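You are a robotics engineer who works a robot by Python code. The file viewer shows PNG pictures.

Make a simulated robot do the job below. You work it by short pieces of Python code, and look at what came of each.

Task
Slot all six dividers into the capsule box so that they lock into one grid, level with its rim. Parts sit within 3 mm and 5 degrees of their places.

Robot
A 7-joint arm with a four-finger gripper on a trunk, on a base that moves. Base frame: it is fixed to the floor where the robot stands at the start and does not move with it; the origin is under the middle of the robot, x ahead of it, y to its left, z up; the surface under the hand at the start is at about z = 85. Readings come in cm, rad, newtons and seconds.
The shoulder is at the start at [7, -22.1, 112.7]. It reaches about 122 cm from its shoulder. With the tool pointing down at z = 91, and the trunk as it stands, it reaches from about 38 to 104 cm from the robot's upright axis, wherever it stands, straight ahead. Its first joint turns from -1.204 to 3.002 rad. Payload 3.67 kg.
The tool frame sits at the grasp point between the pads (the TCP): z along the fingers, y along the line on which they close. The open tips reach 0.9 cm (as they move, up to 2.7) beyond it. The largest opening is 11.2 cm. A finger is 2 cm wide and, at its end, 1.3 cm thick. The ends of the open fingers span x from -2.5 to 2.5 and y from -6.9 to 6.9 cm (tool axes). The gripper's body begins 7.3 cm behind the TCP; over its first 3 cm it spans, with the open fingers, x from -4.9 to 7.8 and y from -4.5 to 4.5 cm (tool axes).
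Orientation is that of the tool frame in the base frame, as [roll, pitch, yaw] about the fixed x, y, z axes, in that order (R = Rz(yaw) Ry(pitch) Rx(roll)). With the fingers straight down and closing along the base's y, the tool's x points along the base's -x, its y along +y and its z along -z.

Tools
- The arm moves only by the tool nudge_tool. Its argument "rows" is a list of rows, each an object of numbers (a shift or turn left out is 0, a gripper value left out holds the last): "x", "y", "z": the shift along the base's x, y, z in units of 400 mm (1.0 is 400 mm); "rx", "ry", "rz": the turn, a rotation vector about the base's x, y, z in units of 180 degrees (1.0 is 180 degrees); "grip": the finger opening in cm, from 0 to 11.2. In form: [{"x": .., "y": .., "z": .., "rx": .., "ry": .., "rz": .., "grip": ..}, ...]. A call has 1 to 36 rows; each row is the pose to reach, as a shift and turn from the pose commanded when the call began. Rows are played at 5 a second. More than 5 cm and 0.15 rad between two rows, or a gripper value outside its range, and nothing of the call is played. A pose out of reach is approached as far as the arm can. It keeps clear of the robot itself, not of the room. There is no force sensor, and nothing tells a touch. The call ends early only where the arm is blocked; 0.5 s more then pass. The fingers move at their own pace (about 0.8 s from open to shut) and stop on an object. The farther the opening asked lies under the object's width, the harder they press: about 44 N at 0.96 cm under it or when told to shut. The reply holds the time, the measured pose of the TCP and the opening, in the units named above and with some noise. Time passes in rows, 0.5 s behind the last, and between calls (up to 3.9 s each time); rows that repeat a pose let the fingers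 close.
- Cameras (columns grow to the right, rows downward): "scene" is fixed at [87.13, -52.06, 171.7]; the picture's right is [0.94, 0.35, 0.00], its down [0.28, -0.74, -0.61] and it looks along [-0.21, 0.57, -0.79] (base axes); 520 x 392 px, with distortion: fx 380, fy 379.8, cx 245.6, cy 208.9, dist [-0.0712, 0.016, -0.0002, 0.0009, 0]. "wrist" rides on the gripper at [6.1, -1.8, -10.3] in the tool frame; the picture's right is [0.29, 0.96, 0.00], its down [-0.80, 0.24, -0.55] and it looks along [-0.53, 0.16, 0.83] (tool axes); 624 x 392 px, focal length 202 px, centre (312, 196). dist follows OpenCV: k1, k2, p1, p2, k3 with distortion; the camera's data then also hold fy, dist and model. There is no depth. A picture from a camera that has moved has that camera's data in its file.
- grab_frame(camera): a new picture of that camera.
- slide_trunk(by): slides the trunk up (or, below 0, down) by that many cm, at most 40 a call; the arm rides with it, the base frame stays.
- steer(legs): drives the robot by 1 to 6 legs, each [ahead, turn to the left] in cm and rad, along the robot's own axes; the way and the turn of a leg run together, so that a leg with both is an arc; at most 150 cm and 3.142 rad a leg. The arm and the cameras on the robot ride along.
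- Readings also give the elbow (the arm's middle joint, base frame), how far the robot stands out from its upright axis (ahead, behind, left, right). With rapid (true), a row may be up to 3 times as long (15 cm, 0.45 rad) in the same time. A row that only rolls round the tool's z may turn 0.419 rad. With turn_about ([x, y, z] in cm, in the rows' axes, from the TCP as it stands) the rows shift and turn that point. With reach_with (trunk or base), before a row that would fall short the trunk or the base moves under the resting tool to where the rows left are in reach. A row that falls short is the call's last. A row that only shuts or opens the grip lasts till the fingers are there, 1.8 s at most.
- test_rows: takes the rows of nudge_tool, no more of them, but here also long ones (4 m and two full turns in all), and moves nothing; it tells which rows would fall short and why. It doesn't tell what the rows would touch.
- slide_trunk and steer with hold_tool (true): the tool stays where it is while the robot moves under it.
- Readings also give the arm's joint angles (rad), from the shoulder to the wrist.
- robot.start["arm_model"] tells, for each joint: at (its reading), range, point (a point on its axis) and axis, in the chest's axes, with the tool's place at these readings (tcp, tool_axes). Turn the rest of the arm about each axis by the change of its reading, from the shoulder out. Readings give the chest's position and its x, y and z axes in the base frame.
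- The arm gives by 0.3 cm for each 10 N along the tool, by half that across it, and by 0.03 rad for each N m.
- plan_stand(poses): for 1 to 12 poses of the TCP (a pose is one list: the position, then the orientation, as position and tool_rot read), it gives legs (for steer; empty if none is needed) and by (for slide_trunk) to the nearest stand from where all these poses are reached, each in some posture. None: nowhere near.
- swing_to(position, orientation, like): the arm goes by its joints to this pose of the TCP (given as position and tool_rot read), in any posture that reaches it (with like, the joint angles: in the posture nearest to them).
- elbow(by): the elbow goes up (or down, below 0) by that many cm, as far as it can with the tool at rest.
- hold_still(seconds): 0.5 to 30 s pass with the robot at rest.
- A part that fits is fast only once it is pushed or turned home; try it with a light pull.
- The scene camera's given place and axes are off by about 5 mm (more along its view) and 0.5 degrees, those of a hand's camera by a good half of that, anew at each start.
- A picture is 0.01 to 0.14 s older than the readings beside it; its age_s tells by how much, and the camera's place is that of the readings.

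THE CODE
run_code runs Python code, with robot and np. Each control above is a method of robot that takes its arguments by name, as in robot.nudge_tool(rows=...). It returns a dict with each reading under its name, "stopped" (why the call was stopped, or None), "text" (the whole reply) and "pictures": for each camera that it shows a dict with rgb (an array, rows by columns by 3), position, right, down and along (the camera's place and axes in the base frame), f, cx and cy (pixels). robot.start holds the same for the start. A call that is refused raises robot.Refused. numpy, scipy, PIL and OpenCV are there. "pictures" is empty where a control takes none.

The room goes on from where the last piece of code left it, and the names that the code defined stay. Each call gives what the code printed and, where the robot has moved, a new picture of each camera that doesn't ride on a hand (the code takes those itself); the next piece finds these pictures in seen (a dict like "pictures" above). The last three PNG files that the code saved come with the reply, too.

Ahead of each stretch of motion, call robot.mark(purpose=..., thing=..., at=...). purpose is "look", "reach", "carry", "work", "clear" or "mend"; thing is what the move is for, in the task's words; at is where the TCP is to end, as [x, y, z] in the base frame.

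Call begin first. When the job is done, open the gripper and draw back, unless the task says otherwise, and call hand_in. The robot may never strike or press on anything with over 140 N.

Request:
begin()

```text
The code runs in /workdir/runs/start0.
time_s: 0.0
position: [47.2, 25.75, 120.74]
tool_rot: [3.142, -0.002, -3.141]
gripper_width: 11.22
joint angles: [2.19, 0.073, 1.595, 1.758, 2.19, 1.524, -1.463]
elbow: [49.36, -22.35, 142.95]
trunk travel left (down, up): [-57.5, 26.5]
robot x, y, heading: [0.29, -0.19, 0.001]
stands out: [58.0, 28.0, 33.6, 30.3]
chest position: [-0.11, 0.03, 112.62]
chest axes: [[1.0, 0.0, -0.0002], [0.0, 1.0, 0.0001], [0.0002, -0.0001, 1.0]]
at 0 s; pictures: scene
```

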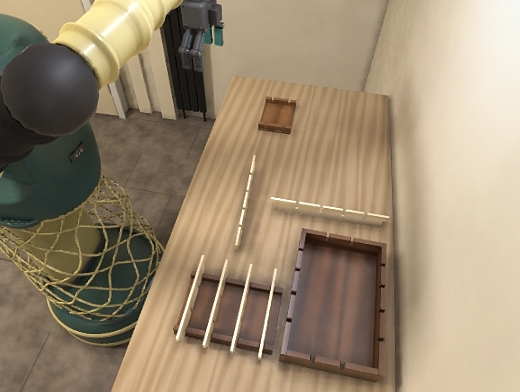

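```python
import cv2, json, os
from PIL import Image
print(robot.start.keys())
print({k:v for k,v in robot.start.items() if k not in ('pictures',)})
r=robot.grab_frame(camera='scene')
print(r['text'])
p=r['pictures']['scene']
print({k:v for k,v in p.items() if k!='rgb'})
S0=p
im=Image.fromarray(p['rgb'])
im.crop((150,130,420,392)).resize((270*5,262*5),Image.LANCZOS).save('s0.png')
r=robot.grab_frame(camera='wrist')
p=r['pictures']['wrist']
W0=p
print({k:v for k,v in p.items() if k!='rgb'})
Image.fromarray(p['rgb']).resize((624*2,392*2),Image.LANCZOS).save('w0.png')
```

```text
dict_keys(['stopped', 'text', 'time_s', 'position', 'tool_rot', 'gripper_width', 'joint angles', 'elbow', 'trunk travel left (down, up)', 'robot x, y, heading', 'stands out', 'chest position', 'chest axes', 'pictures', 'arm_model'])
{'stopped': None, 'text': 'time_s: 0.0\nposition: [47.2, 25.75, 120.74]\ntool_rot: [3.142, -0.002, -3.141]\ngripper_width: 11.22\njoint angles: [2.19, 0.073, 1.595, 1.758, 2.19, 1.524, -1.463]\nelbow: [49.36, -22.35, 142.95]\ntrunk travel left (down, up): [-57.5, 26.5]\nrobot x, y, heading: [0.29, -0.19, 0.001]\nstands out: [58.0, 28.0, 33.6, 30.3]\nchest position: [-0.11, 0.03, 112.62]\nchest axes: [[1.0, 0.0, -0.0002], [0.0, 1.0, 0.0001], [0.0002, -0.0001, 1.0]]', 'time_s': 0.0, 'position': [47.2, 25.75, 120.74], 'tool_rot': [3.142, -0.002, -3.141], 'gripper_width': 11.22, 'joint angles': [2.19, 0.073, 1.595, 1.758, 2.19, 1.524, -1.463], 'elbow': [49.36, -22.35, 142.95], 'trunk travel left (down, up)': [-57.5, 26.5], 'robot x, y, heading': [0.29, -0.19, 0.001], 'stands out': [58.0, 28.0, 33.6, 30.3], 'chest position': [-0.11, 0.03, 112.62], 'chest axes': [[1.0, 0.0, -0.0002], [0.0, 1.0, 0.0001], [0.0002, -0.0001, 1.0]], 'arm_model': {'at': [2.19004, 0.07313, 1.59506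, 1.75772, 2.18986, 1.52385, -1.46328], 'range': [[-1.15192, 2.96706], [-0.40143, 2.56563], [-2.56563, 2.56563], [0.03491, 2.51327], [-2.86234, 2.86234], [-2.00713, 2.00713], [-3.00197, 3.00197]], 'point': [[6.98, -13.6, 0.01], [6.98, -22.14, 0.01], [19.65, -23.27, 9.04], [49.37, -22.28, 30.35], [50.69, -6.61, 31.75], [47.21, 25.81, 30.23], [47.22, 25.81, 24.73]], 'axis': [[0.0, -1.0, 0.0001], [0.5806, -0.0001, -0.8142], [0.812, -0.0729, 0.579], [-0.5818, -0.0241, 0.813], [-0.1064, 0.9932, -0.0467], [-0.9943, -0.1066, -0.001], [0.0009, 0.0003, -1.0]], 'slides': [False, False, False, False, False, False, False], 'tcp': [47.23, 25.82, 8.08], 'tool_axes': [[-1.0, 0.0008, -0.0009], [0.0008, 1.0, 0.0003], [0.0009, 0.0003, -1.0]]}}
taken
{'position': array([ 87.13, -52.06, 171.7 ]), 'right': array([0.9379, 0.3469, 0.    ]), 'down': array([ 0.2752, -0.7442, -0.6087]), 'along': array([-0.2111,  0.5709, -0.7934]), 'f': 380.0, 'cx': 245.6, 'cy': 208.9, 'fy': 379.8, 'dist': array([-0.0712,  0.016 , -0.0002,  0.0009,  0.    ]), 'model': 'radial', 'age_s': 0.089}
{'position': array([ 40.97,  24.01, 131.13]), 'right': array([-0.2862,  0.9581, -0.    ]), 'down': array([0.7968, 0.2381, 0.5554]), 'along': array([ 0.5322,  0.159 , -0.8316]), 'f': 202.1, 'cx': 312.0, 'cy': 196.0, 'age_s': 0.019}
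at 0 s; pictures: s0.png, w0.png
```

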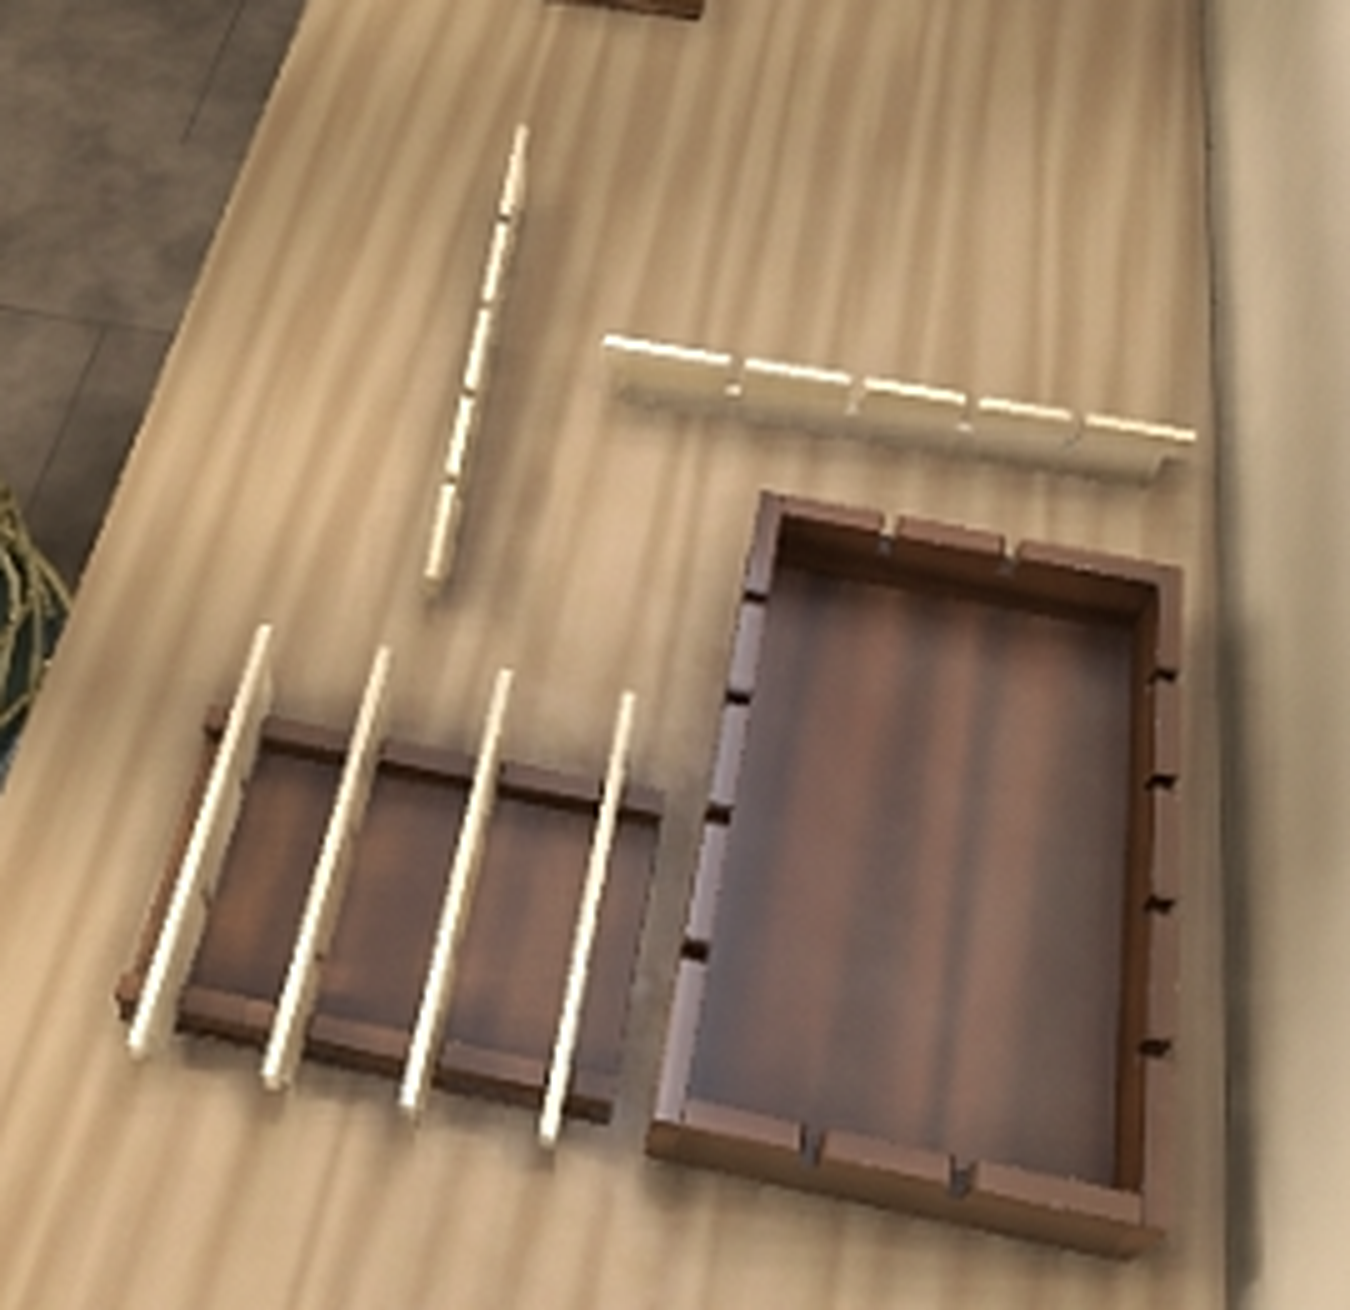

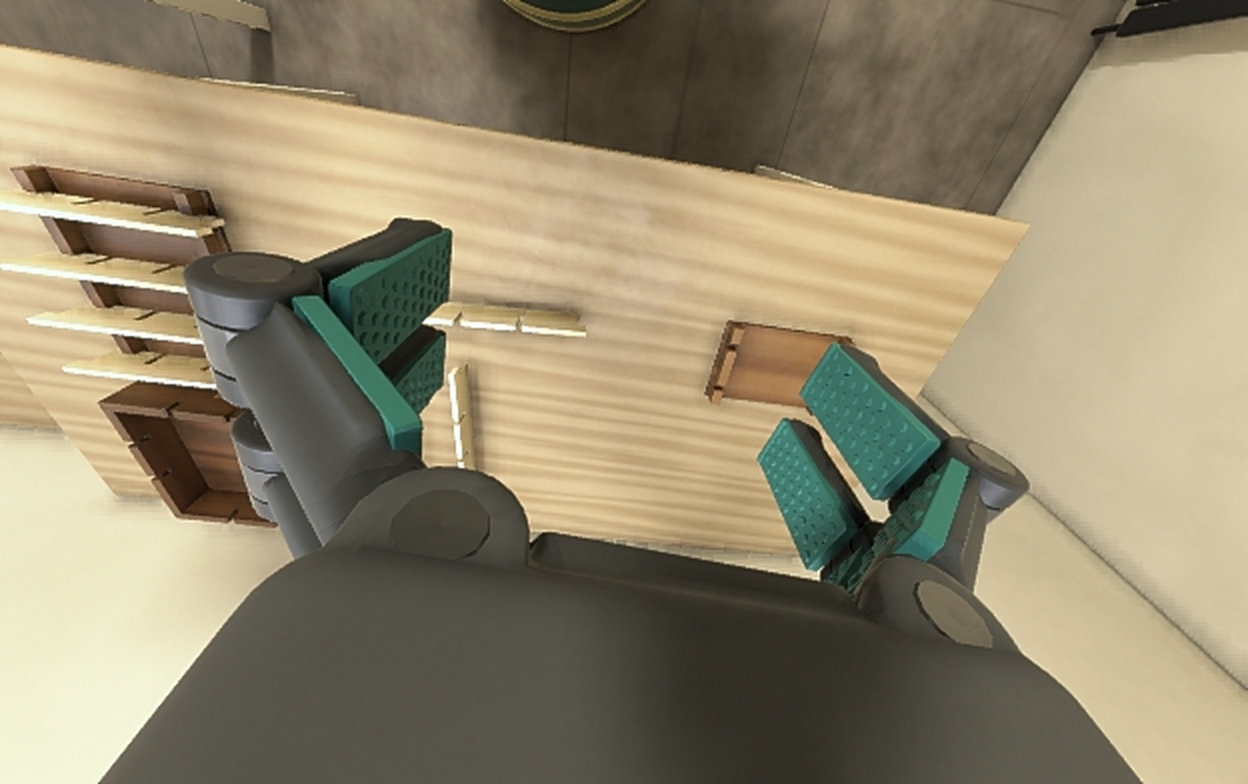

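```python
def grab(cam,n=1):
    ims=[]
    for i in range(n):
        p=robot.grab_frame(camera=cam)['pictures'][cam]
        ims.append(p['rgb'].astype(np.float32))
    p=dict(p); p['rgb']=np.mean(ims,0)
    return p
def ray(p,u,v):
    f=p['f']; fy=p.get('fy',f)
    if 'dist' in p and p['dist'] is not None:
        K=np.array([[f,0,p['cx']],[0,fy,p['cy']],[0,0,1]])
        x,y=cv2.undistortPoints(np.array([[[u,v]]],float),K,np.array(p['dist'],float))[0,0]
    else:
        x,y=(u-p['cx'])/f,(v-p['cy'])/fy
    d=np.array(p['along'])+x*np.array(p['right'])+y*np.array(p['down'])
    return np.array(p['position'],float),d/np.linalg.norm(d)
def onz(p,u,v,z):
    o,d=ray(p,u,v); return o+d*(z-o[2])/d[2]
def proj(p,P):
    P=np.atleast_2d(np.array(P,float))-np.array(p['position'])
    z=P@np.array(p['along']); x=P@np.array(p['right'])/z; y=P@np.array(p['down'])/z
    f=p['f']; fy=p.get('fy',f)
    if 'dist' in p and p['dist'] is not None:
        k1,k2,p1,p2,k3=p['dist']; r2=x*x+y*y
        s=1+k1*r2+k2*r2**2+k3*r2**3
        x,y=x*s+2*p1*x*y+p2*(r2+2*x*x), y*s+p1*(r2+2*y*y)+2*p2*x*y
    return np.stack([f*x+p['cx'],fy*y+p['cy']],1)
def crop(p,box,s,name,gamma=1.0,grid=10,pts=None,lines=None,interp=cv2.INTER_CUBIC):
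    x0,y0,x1,y1=box
    im=np.clip(p['rgb'][y0:y1,x0:x1].astype(np.float32),0,255)
    im=255*(im/255)**gamma
    im=np.clip(cv2.resize(im,None,fx=s,fy=s,interpolation=interp),0,255).astype(np.uint8).copy()
    T=lambda u,v:(int(round(((u-x0+0.5)*s-0.5)*16)),int(round(((v-y0+0.5)*s-0.5)*16)))
    if grid:
        for u in range((x0//grid+1)*grid,x1,grid):
            X=int((u-x0+0.5)*s); cv2.line(im,(X,0),(X,8),(255,0,0),1); cv2.putText(im,str(u),(X-12,20),cv2.FONT_HERSHEY_SIMPLEX,0.38,(0,0,255),1,cv2.LINE_AA)
        for v in range((y0//grid+1)*grid,y1,grid):
            Y=int((v-y0+0.5)*s); cv2.line(im,(0,Y),(8,Y),(255,0,0),1); cv2.putText(im,str(v),(10,Y+4),cv2.FONT_HERSHEY_SIMPLEX,0.38,(0,0,255),1,cv2.LINE_AA)
    if pts is not None:
        for u,v in pts: cv2.circle(im,T(u,v),2*16,(0,255,0),-1,cv2.LINE_AA,4)
    if lines is not None:
        for a,b in lines: cv2.line(im,T(*a),T(*b),(0,255,255),1,cv2.LINE_AA,4)
    Image.fromarray(im).save(name)
S0=grab('scene',16)
W0=grab('wrist',8)
crop(S0,(265,185,405,392),7,'a.png',0.8)
crop(S0,(165,240,295,372),10,'b.png',1.0)
crop(S0,(220,140,400,260),8,'c.png',1.2)
```

```text
at 0 s; pictures: a.png, b.png, c.png
```

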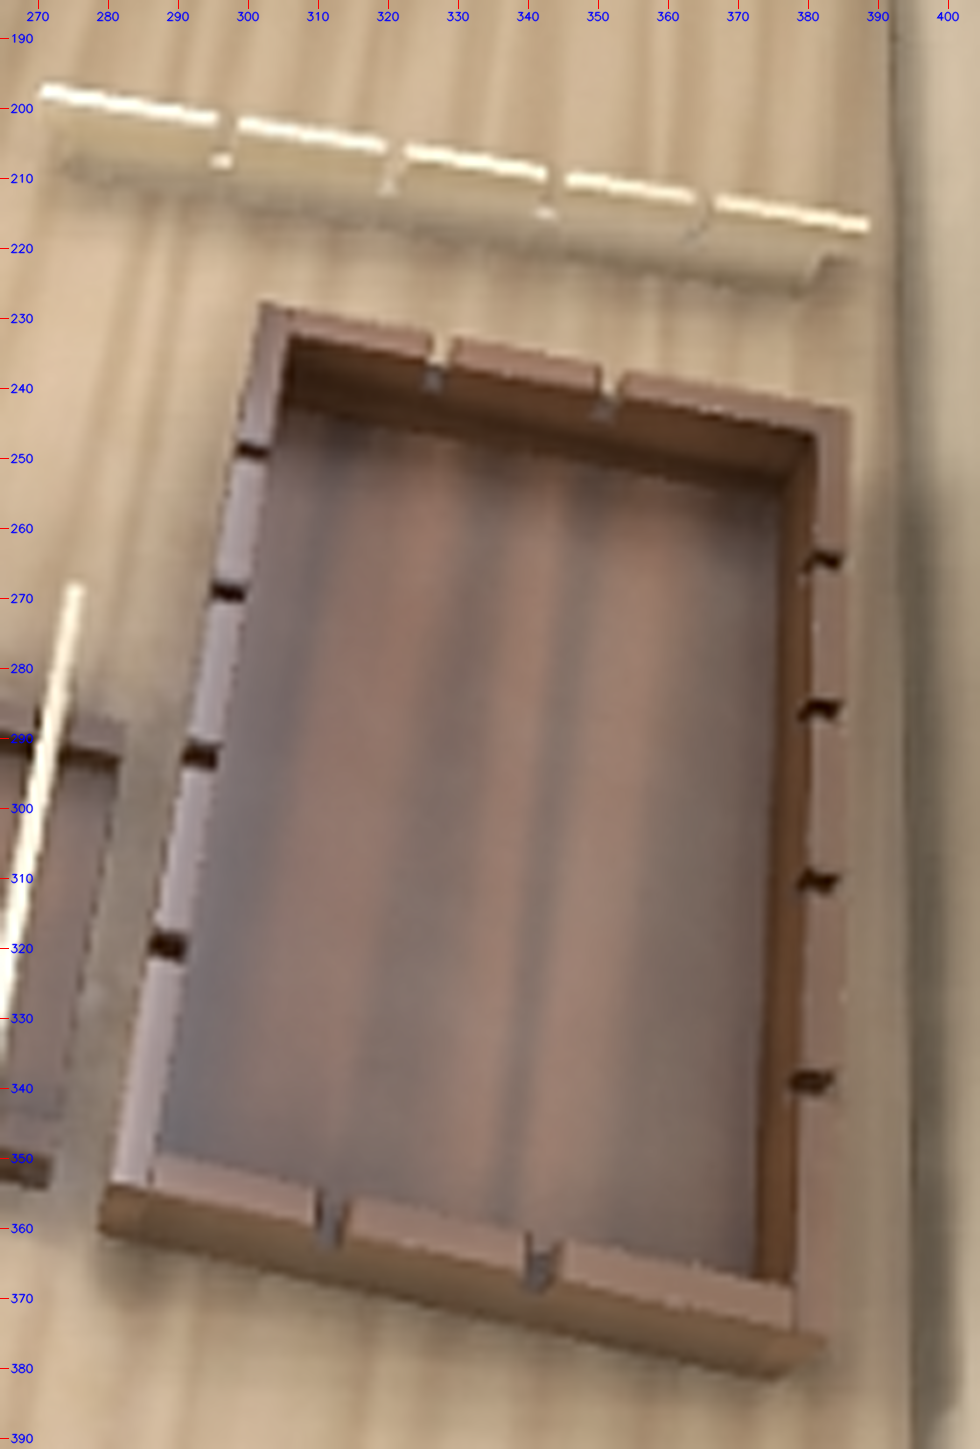

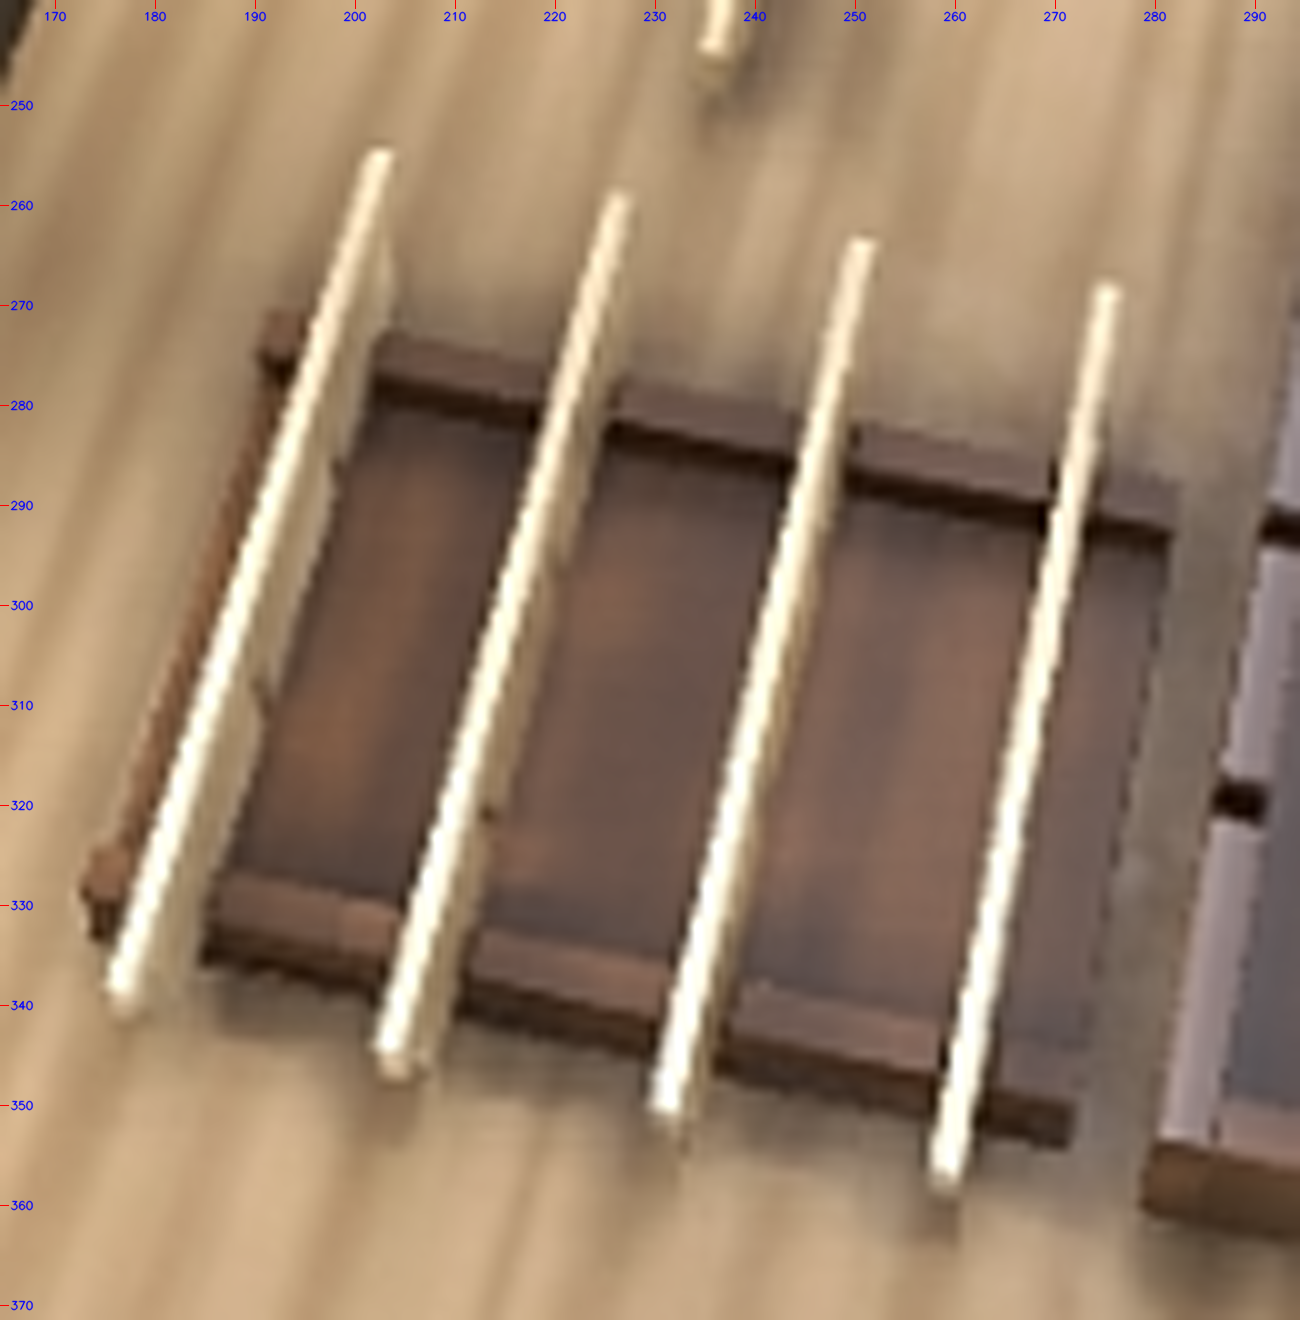

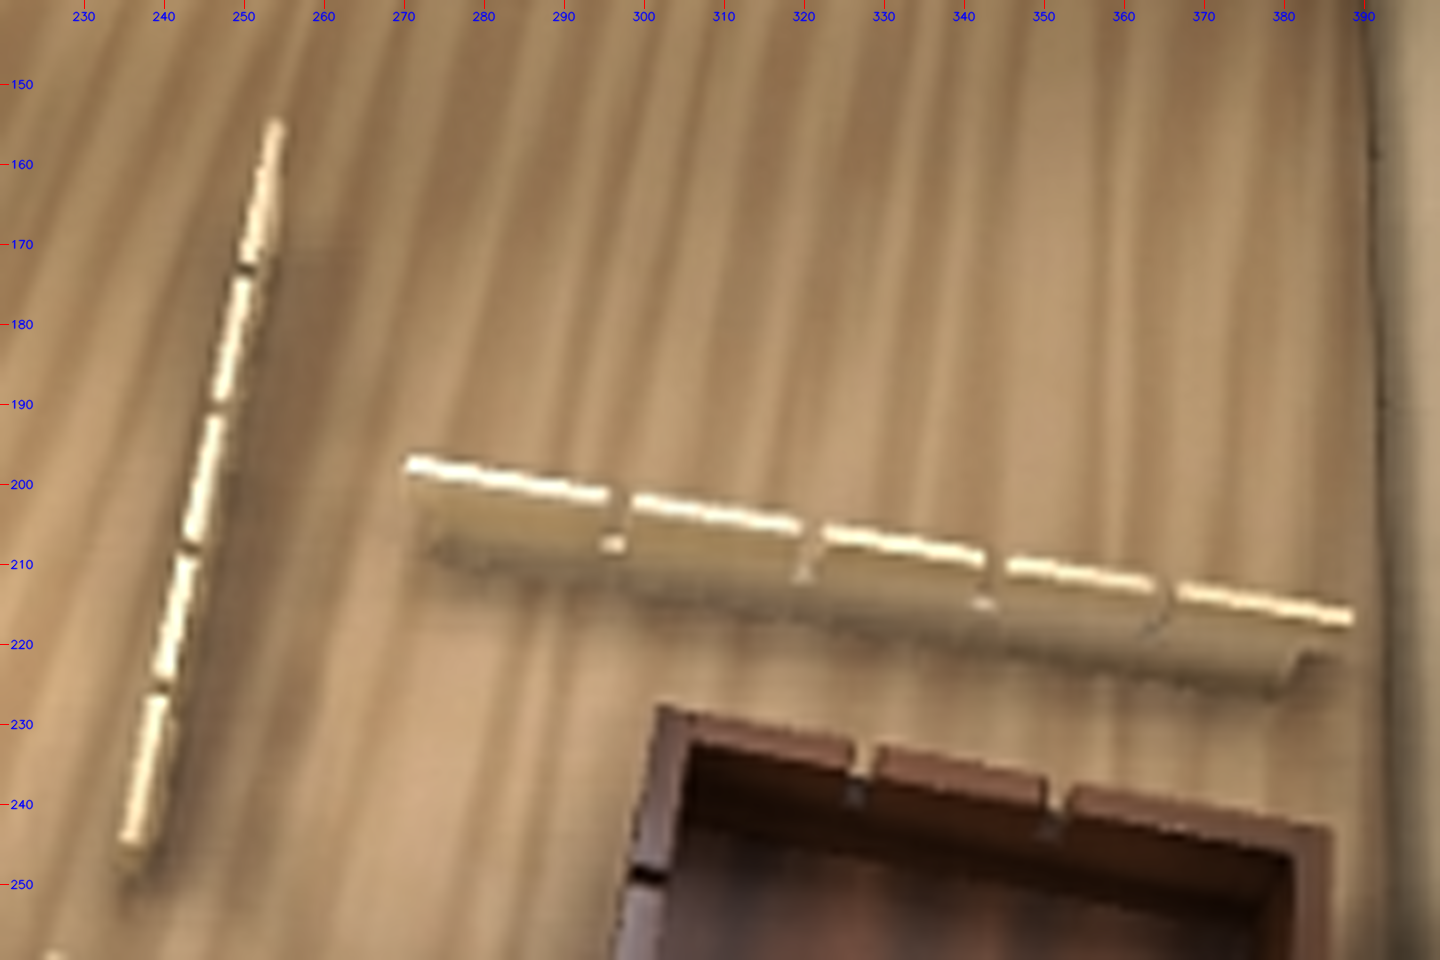

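```python
np.set_printoptions(precision=2,suppress=True,linewidth=150)
for z in (89,90,91):
    print('z',z)
    for n,uv in dict(bFL=(302,227.6),bFR=(386,243),bNR=(383,375.5),bNL=(280.5,353.4),A0=(270.2,197.3),A1=(388.7,216.7),B0=(254.2,154.5),B1=(235.8,245),
      s1a=(202.6,254.5),s1b=(176.5,339),s2a=(226.6,259),s2b=(203.6,345.3),s3a=(250.8,263.3),s3b=(231,351),s4a=(275.4,268),s4b=(259,357.3)).items():
        print(n,onz(S0,*uv,z))
crop(W0,(0,70,160,280),6,'a.png',1.0)
crop(W0,(190,130,320,250),8,'b.png',1.3)
crop(W0,(330,140,450,220),8,'c.png',1.0)
```

```text
z 89
bFL [81.29  6.77 89.  ]
bFR [103.07   9.61  89.  ]
bNR [107.19 -23.73  89.  ]
bNL [ 85.66 -26.56  89.  ]
A0 [70.18 13.7  89.  ]
A1 [102.62  18.45  89.  ]
B0 [60.27 28.23 89.  ]
B1 [66.81 -4.35 89.  ]
s1a [59.99 -9.88 89.  ]
s1b [ 63.38 -31.53  89.  ]
s2a [66.15 -8.98 89.  ]
s2b [ 69.51 -30.69  89.  ]
s3a [72.22 -8.03 89.  ]
s3b [ 75.53 -29.75  89.  ]
s4a [78.33 -7.18 89.  ]
s4b [ 81.6  -28.93  89.  ]
z 90
bFL [81.36  6.06 90.  ]
bFR [102.88   8.86  90.  ]
bNR [106.95 -24.08  90.  ]
bNL [ 85.67 -26.87  90.  ]
A0 [70.39 12.9  90.  ]
A1 [102.44  17.6   90.  ]
B0 [60.59 27.26 90.  ]
B1 [67.06 -4.92 90.  ]
s1a [ 60.32 -10.39  90.  ]
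s1b [ 63.67 -31.78  90.  ]
s2a [66.4 -9.5 90. ]
s2b [ 69.72 -30.95  90.  ]
s3a [72.4  -8.56 90.  ]
s3b [ 75.67 -30.02  90.  ]
s4a [78.44 -7.72 90.  ]
s4b [ 81.67 -29.21  90.  ]
z 91
bFL [81.43  5.35 91.  ]
bFR [102.69   8.12  91.  ]
bNR [106.71 -24.42  91.  ]
bNL [ 85.69 -27.18  91.  ]
A0 [70.59 12.11 91.  ]
A1 [102.25  16.75  91.  ]
B0 [60.92 26.29 91.  ]
B1 [67.3 -5.5 91. ]
s1a [ 60.65 -10.9   91.  ]
s1b [ 63.96 -32.03  91.  ]
s2a [ 66.65 -10.02  91.  ]
s2b [ 69.94 -31.21  91.  ]
s3a [72.58 -9.1  91.  ]
s3b [ 75.81 -30.29  91.  ]
s4a [78.54 -8.26 91.  ]
s4b [ 81.74 -29.49  91.  ]
at 0 s; pictures: a.png, b.png, c.png
```

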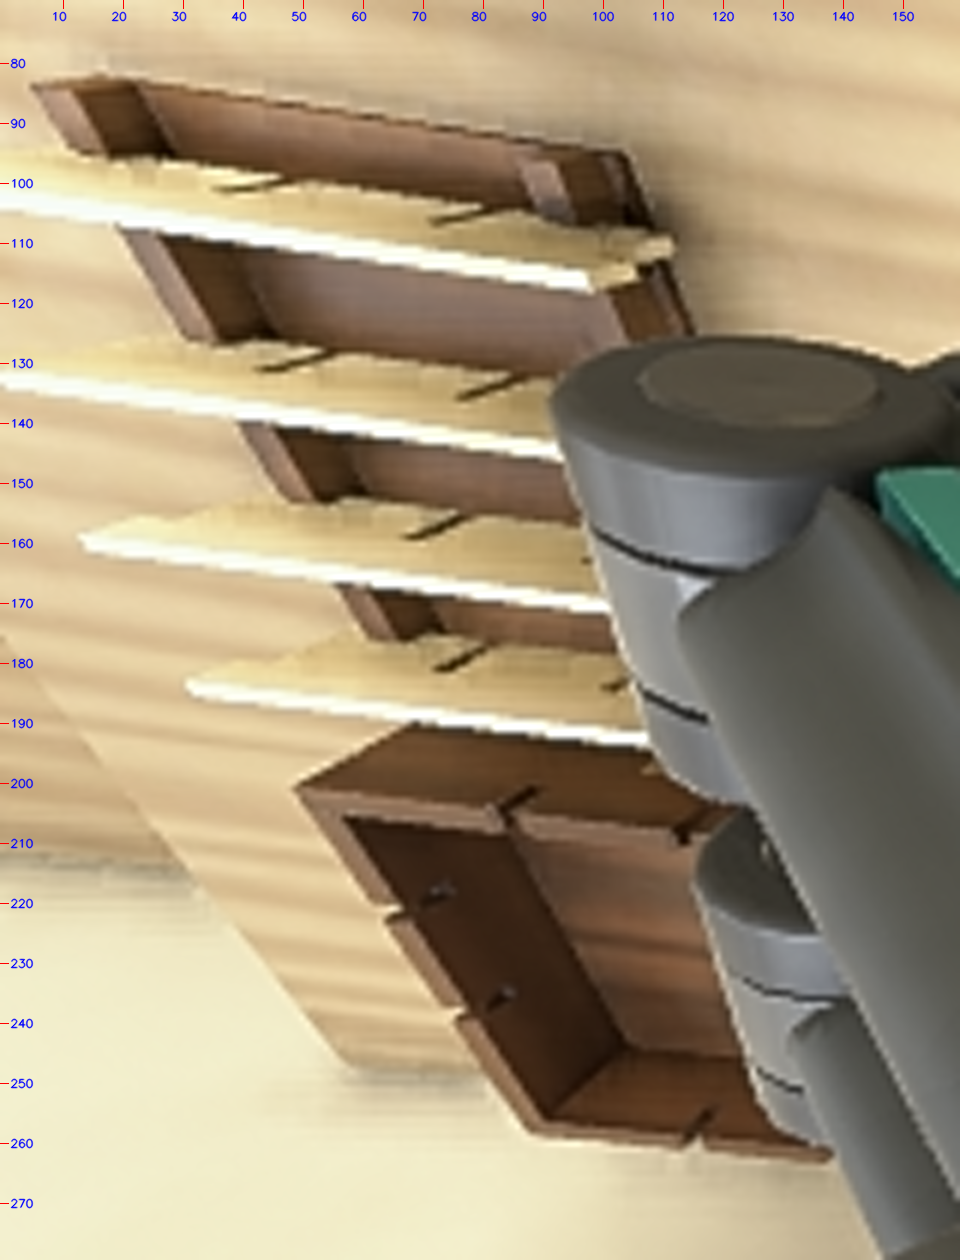

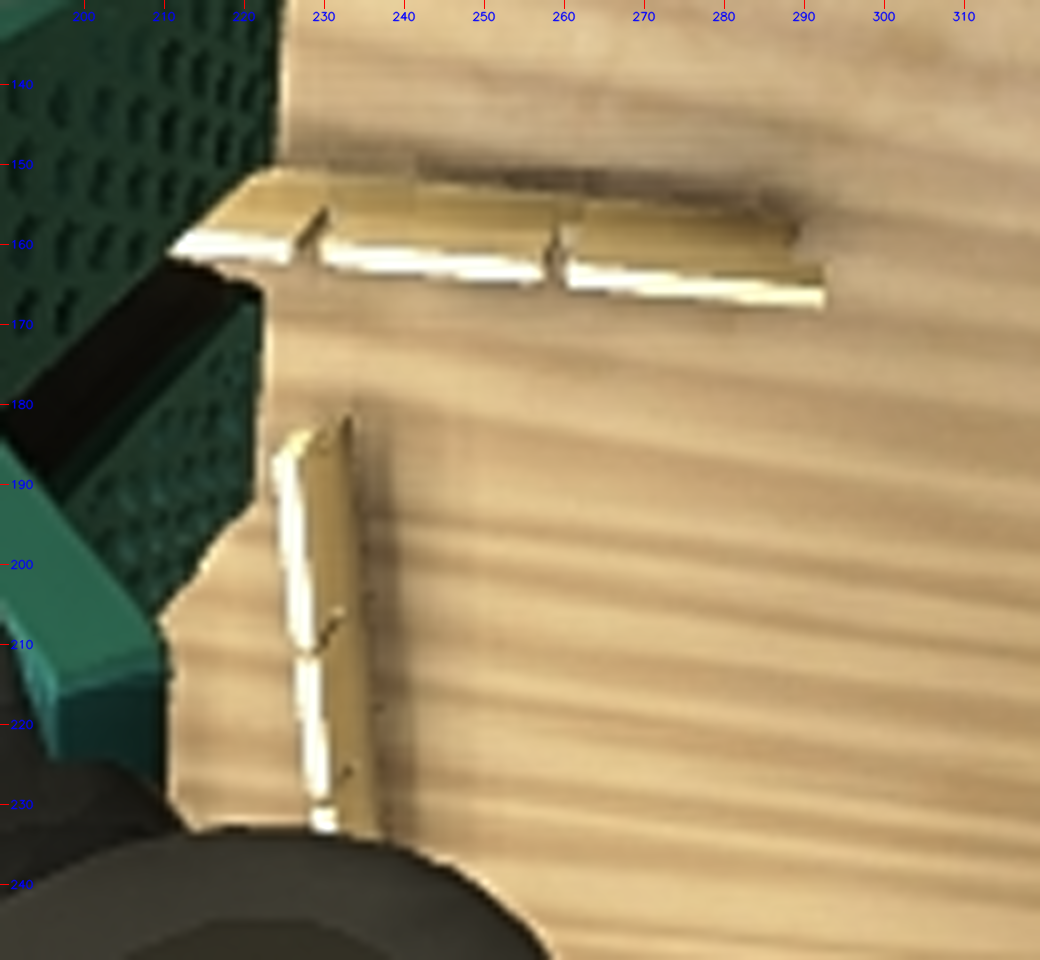

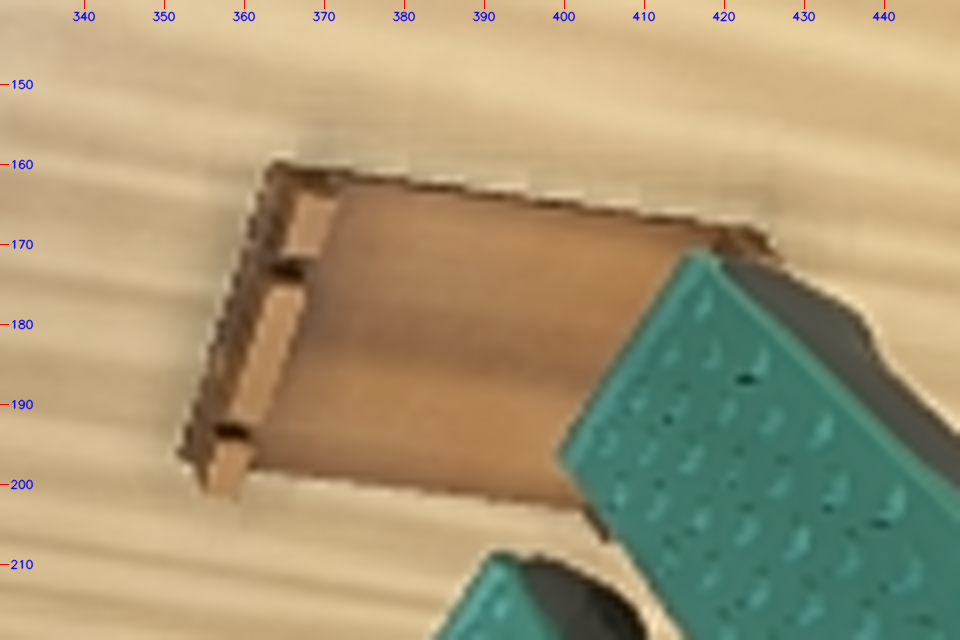

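```python
def tri(obs):
    A=np.zeros((3,3));b=np.zeros(3);R=[]
    for p,u,v in obs:
        o,d=ray(p,u,v);M=np.eye(3)-np.outer(d,d);A+=M;b+=M@o;R.append((o,M))
    X=np.linalg.solve(A,b)
    return X,[round(float(np.linalg.norm(M@(X-o))),2) for o,M in R]
for n,w,s in [('B0',(292.5,166.5),(254.2,154.5)),('A0',(225,186.5),(270.2,197.3)),('NL',(48.7,200.5),(280.5,353.4)),('NR',(88,258.5),(383,375.5)),('s3b',(13,159.5),(231,351)),('s4b',(30.5,183.7),(259,357.3)),('s1a',(98.5,116.5),(202.6,254.5)),
   ('NLbot',(68.5,189.7),(278.5,360.5)),('Bn1',(258.8,164.3),(250.2,173.2)),('Bn2',(228,161.2),(246.8,190.5)),('An1',(228,211),(297,201.7)),('An2',(229.7,230),(321,205.6))]:
    print(n,*tri([(W0,*w),(S0,*s)]))
print(onz(S0,392,120,85),onz(S0,396,380,85),onz(S0,234,77,85),onz(S0,113,390,85),onz(S0,389,96,85))
```

```text
B0 [60.74 25.67 91.22] [0.43, 0.43]
A0 [70.32 11.81 90.94] [0.4, 0.4]
NL [ 85.43 -27.69  91.96] [0.35, 0.35]
NR [106.21 -25.02  92.09] [0.3, 0.3]
s3b [ 75.58 -30.72  91.8 ] [0.4, 0.4]
s4b [ 81.46 -29.93  91.78] [0.4, 0.4]
s1a [ 60.7  -11.39  91.74] [0.22, 0.22]
NLbot [ 85.41 -27.8   87.17] [0.32, 0.32]
Bn1 [62.25 18.44 91.02] [0.23, 0.23]
Bn2 [63.51 12.01 90.93] [0.29, 0.29]
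An1 [77.63 12.92 90.82] [0.42, 0.42]
An2 [84.12 13.8  90.89] [0.41, 0.41]
[99.11 65.87 85.  ] [111.01 -22.37  85.  ] [36.85 70.59 85.  ] [ 54.36 -45.49  85.  ] [96.38 79.96 85.  ]
at 0 s; pictures: none, as the robot has not moved
```

```python
from scipy.spatial.transform import Rotation as Rot
np.set_printoptions(precision=4,suppress=True,linewidth=150)
for i in range(5):
    r=robot.grab_frame(camera='wrist'); p=r['pictures']['wrist']
    print(p['position'],p['right'],p['along'],p['age_s'])
print(r.keys())
def Rtool(yaw_deg):
    a=np.radians(yaw_deg); x=np.array([np.cos(a),np.sin(a),0]); z=np.array([0,0,-1.]); return np.stack([x,np.cross(z,x),z],1)
cmdP=np.array([47.2,25.75,120.74]); cmdR=Rtool(180)
def row(P,R,g=None,P0=None,R0=None):
    P0=cmdP if P0 is None else P0; R0=cmdR if R0 is None else R0
    d=(np.array(P)-P0)/40; rv=Rot.from_matrix(R@R0.T).as_rotvec()/np.pi
    o=dict(x=float(d[0]),y=float(d[1]),z=float(d[2]),rx=float(rv[0]),ry=float(rv[1]),rz=float(rv[2]))
    if g is not None:o['grip']=float(g)
    return o
seq=[((64,10.4,102),101),((64,10.4,91),101),((64,10.4,101),101),((97.4,-9,101),97.5),((97.4,-9,91),97.5),((97.4,-9,101),97.5),((86.4,14.4,101),188),((86.4,14.4,91),188),((86.4,14.4,101),188),((90.8,-10,101),97.5),((90.8,-10,91),97.5),((90.8,-10,101),97.5),((62,-21.5,101),99),((62,-21.5,92),99),((62,-21.5,101),99),((93,0,101),187.5),((93,0,91),187.5),((95.5,-19,101),187.5),((95.5,-19,91),187.5)]
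r=robot.test_rows(rows=[row(P,Rtool(a)) for P,a in seq]);print(r['text'])
```

```text
[ 40.97  24.01 131.13] [-0.2862  0.9581 -0.    ] [ 0.5322  0.159  -0.8316] 0.019
[ 40.97  24.01 131.13] [-0.2862  0.9581 -0.    ] [ 0.5322  0.159  -0.8316] 0.019
[ 40.97  24.01 131.13] [-0.2862  0.9581 -0.    ] [ 0.5322  0.159  -0.8316] 0.019
[ 40.97  24.01 131.13] [-0.2862  0.9581 -0.    ] [ 0.5322  0.159  -0.8316] 0.019
[ 40.97  24.01 131.13] [-0.2862  0.9581 -0.    ] [ 0.5322  0.159  -0.8316] 0.019
dict_keys(['stopped', 'text', 'taken', 'pictures'])
every row is in reach
at 0 s; pictures: scene
```

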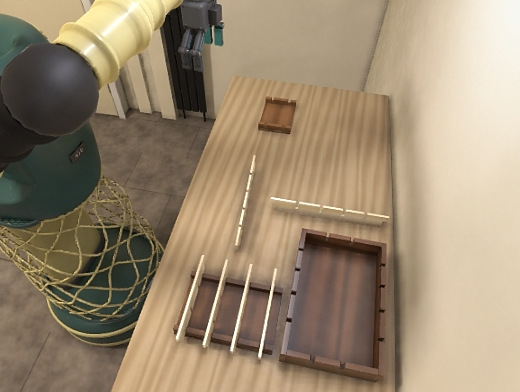

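```python
import pickle
from scipy.spatial.transform import Slerp
LOG=[]; PICS={'W0':W0,'S0':S0}
cmdG=11.2
def path_rows(wps,vmax=4.0,wmax=0.13,amax=1.6,blend=3.0,vend=None):
    """wps: list of (P,R,grip). smooth path from the commanded pose, corners rounded, eased in and out"""
    Ps=[cmdP]+[np.array(w[0],float) for w in wps]; Rs=[cmdR]+[w[1] for w in wps]; Gs=[cmdG]+[w[2] for w in wps]
    rv=[np.zeros(3)]
    for R in Rs[1:]: rv.append(Rot.from_matrix(R@cmdR.T).as_rotvec())
    k=vmax/wmax
    Q=np.array([np.r_[P,k*r,g] for P,r,g in zip(Ps,rv,Gs)])
    nrm=lambda d:np.maximum(np.linalg.norm(d[...,:3],axis=-1),np.linalg.norm(d[...,3:6],axis=-1))
    pts=[Q[0]]
    for i in range(1,len(Q)-1):
        a,b=Q[i-1]-Q[i],Q[i+1]-Q[i]; la,lb=nrm(a),nrm(b)
        A=Q[i]+a*min(blend/la,0.5); B=Q[i]+b*min(blend/lb,0.5)
        for t in np.linspace(0,1,21): pts.append((1-t)**2*A+2*t*(1-t)*Q[i]+t*t*B)
    pts.append(Q[-1]); pts=np.array(pts)
    s=np.r_[0,np.cumsum(nrm(np.diff(pts,axis=0))+1e-9)]; L=s[-1]
    n=1
    while True:
        i=np.arange(n); v=np.minimum(np.minimum(amax*(i+0.7),(amax if vend is None else vend)*(n-i-0.3)),vmax)
        if v.sum()>=L:break
        n+=1
    ss=np.cumsum(v)*L/v.sum()
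    out=[]
    for x in ss:
        q=np.array([np.interp(x,s,pts[:,j]) for j in range(7)])
        out.append((q[:3],Rot.from_rotvec(q[3:6]/k).as_matrix()@cmdR,float(np.clip(q[6],0,11.2))))
    return out
def play(seq,show=True):
    global cmdP,cmdR,cmdG
    r=robot.nudge_tool(rows=[row(*s) for s in seq])
    cmdP,cmdR,cmdG=np.array(seq[-1][0]),seq[-1][1],seq[-1][2]
    LOG.append((cmdP.copy(),cmdR.copy(),cmdG,{k:v for k,v in r.items() if k!='pictures'}))
    if show: print(len(seq),'rows; stopped',r['stopped'],'| cmd',cmdP,'yaw',round(np.degrees(np.arctan2(cmdR[1,0],cmdR[0,0])),2),'| pos',r['position'],r['tool_rot'],'w',r['gripper_width'],'t',r['time_s'],list(r['pictures']))
    return r
def go(wps,**k): return play(path_rows(wps,**k))
# nominal mount of the wrist camera, from the start picture
Rc0=np.stack([W0['right'],W0['down'],W0['along']],1)
R_tc=Rtool(180).T@Rc0; print(R_tc.T)
robot.mark(purpose='reach',thing='first long divider',at=[64.1,10.4,91.5])
r=go([((64.1,10.4,101),Rtool(101.4),4.0)])
print(r['text'])
W1=grab('wrist',6); S1=grab('scene',6); PICS.update(W1=W1,S1=S1)
print({k:v for k,v in W1.items() if k!='rgb'})
crop(W1,(0,0,624,392),2.4,'a.png',grid=20)
```

```text
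[[ 0.2862  0.9581  0.    ]
 [-0.7968  0.2381 -0.5554]
 [-0.5322  0.159   0.8316]]
13 rows; stopped None | cmd [ 64.1  10.4 101. ] yaw 101.4 | pos [64.03, 10.43, 101.06] [3.142, 0.0, 1.768] w 3.91 t 3.5 []
time_s: 3.5
position: [64.03, 10.43, 101.06]
tool_rot: [3.142, 0.0, 1.768]
gripper_width: 3.91
joint angles: [2.145, 0.274, 1.119, 1.836, 2.066, 1.197, -0.429]
elbow: [50.6, -32.92, 138.8]
joints allow a turn about the tool's z of: [4.014, -2.618]
trunk travel left (down, up): [-57.5, 26.5]
robot x, y, heading: [0.29, -0.19, 0.001]
stands out: [69.5, 28.0, 30.0, 41.2]
chest position: [-0.06, -0.09, 112.73]
chest axes: [[1.0, 0.0, -0.0001], [0.0, 1.0, 0.0002], [0.0001, -0.0002, 1.0]]
{'position': array([ 61.1 ,  16.05, 111.31]), 'right': array([0.883 , 0.4694, 0.0005]), 'down': array([ 0.3902, -0.7347,  0.555 ]), 'along': array([ 0.261 , -0.4898, -0.8319]), 'f': 202.1, 'cx': 312.0, 'cy': 196.0, 'age_s': 0.018}
at 3 s; pictures: scene, a.png
```

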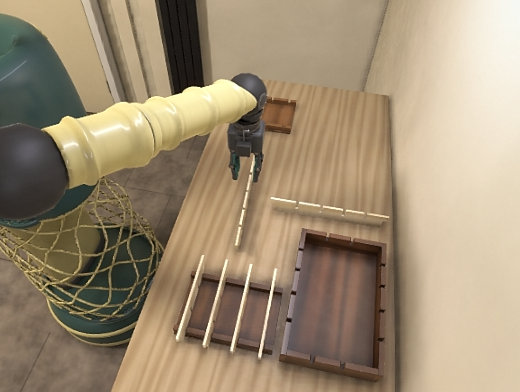

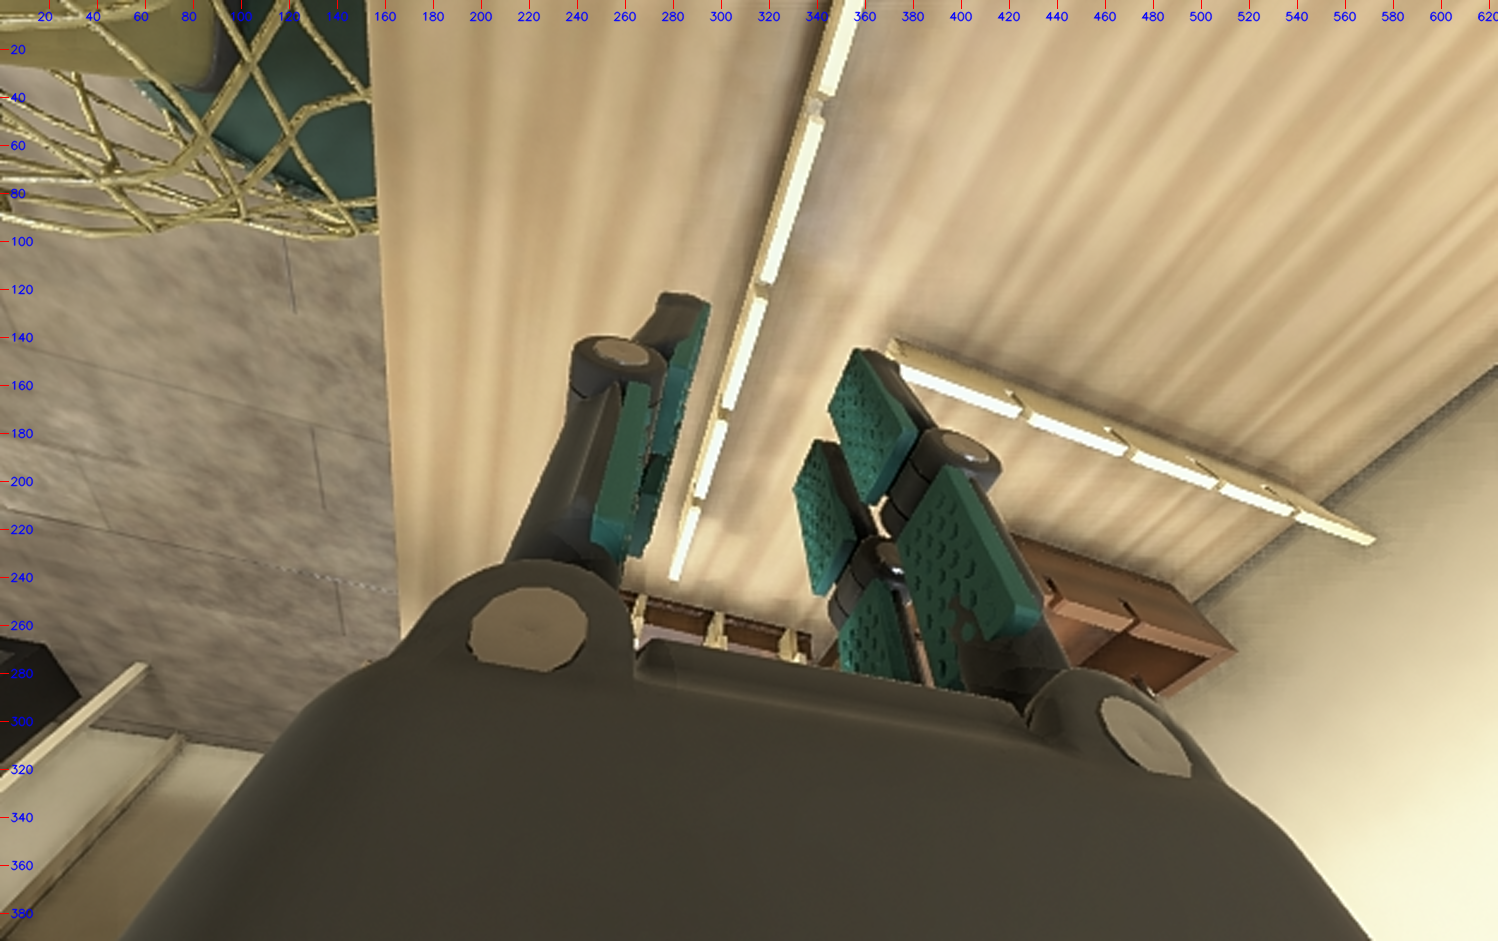

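```python
crop(W1,(295,0,375,135),9,'a.png',1.5)
crop(W1,(265,110,335,250),9,'b.png',1.5)
crop(W1,(360,130,590,300),6,'c.png',1.2)
```

```text
at 3 s; pictures: a.png, b.png, c.png
```

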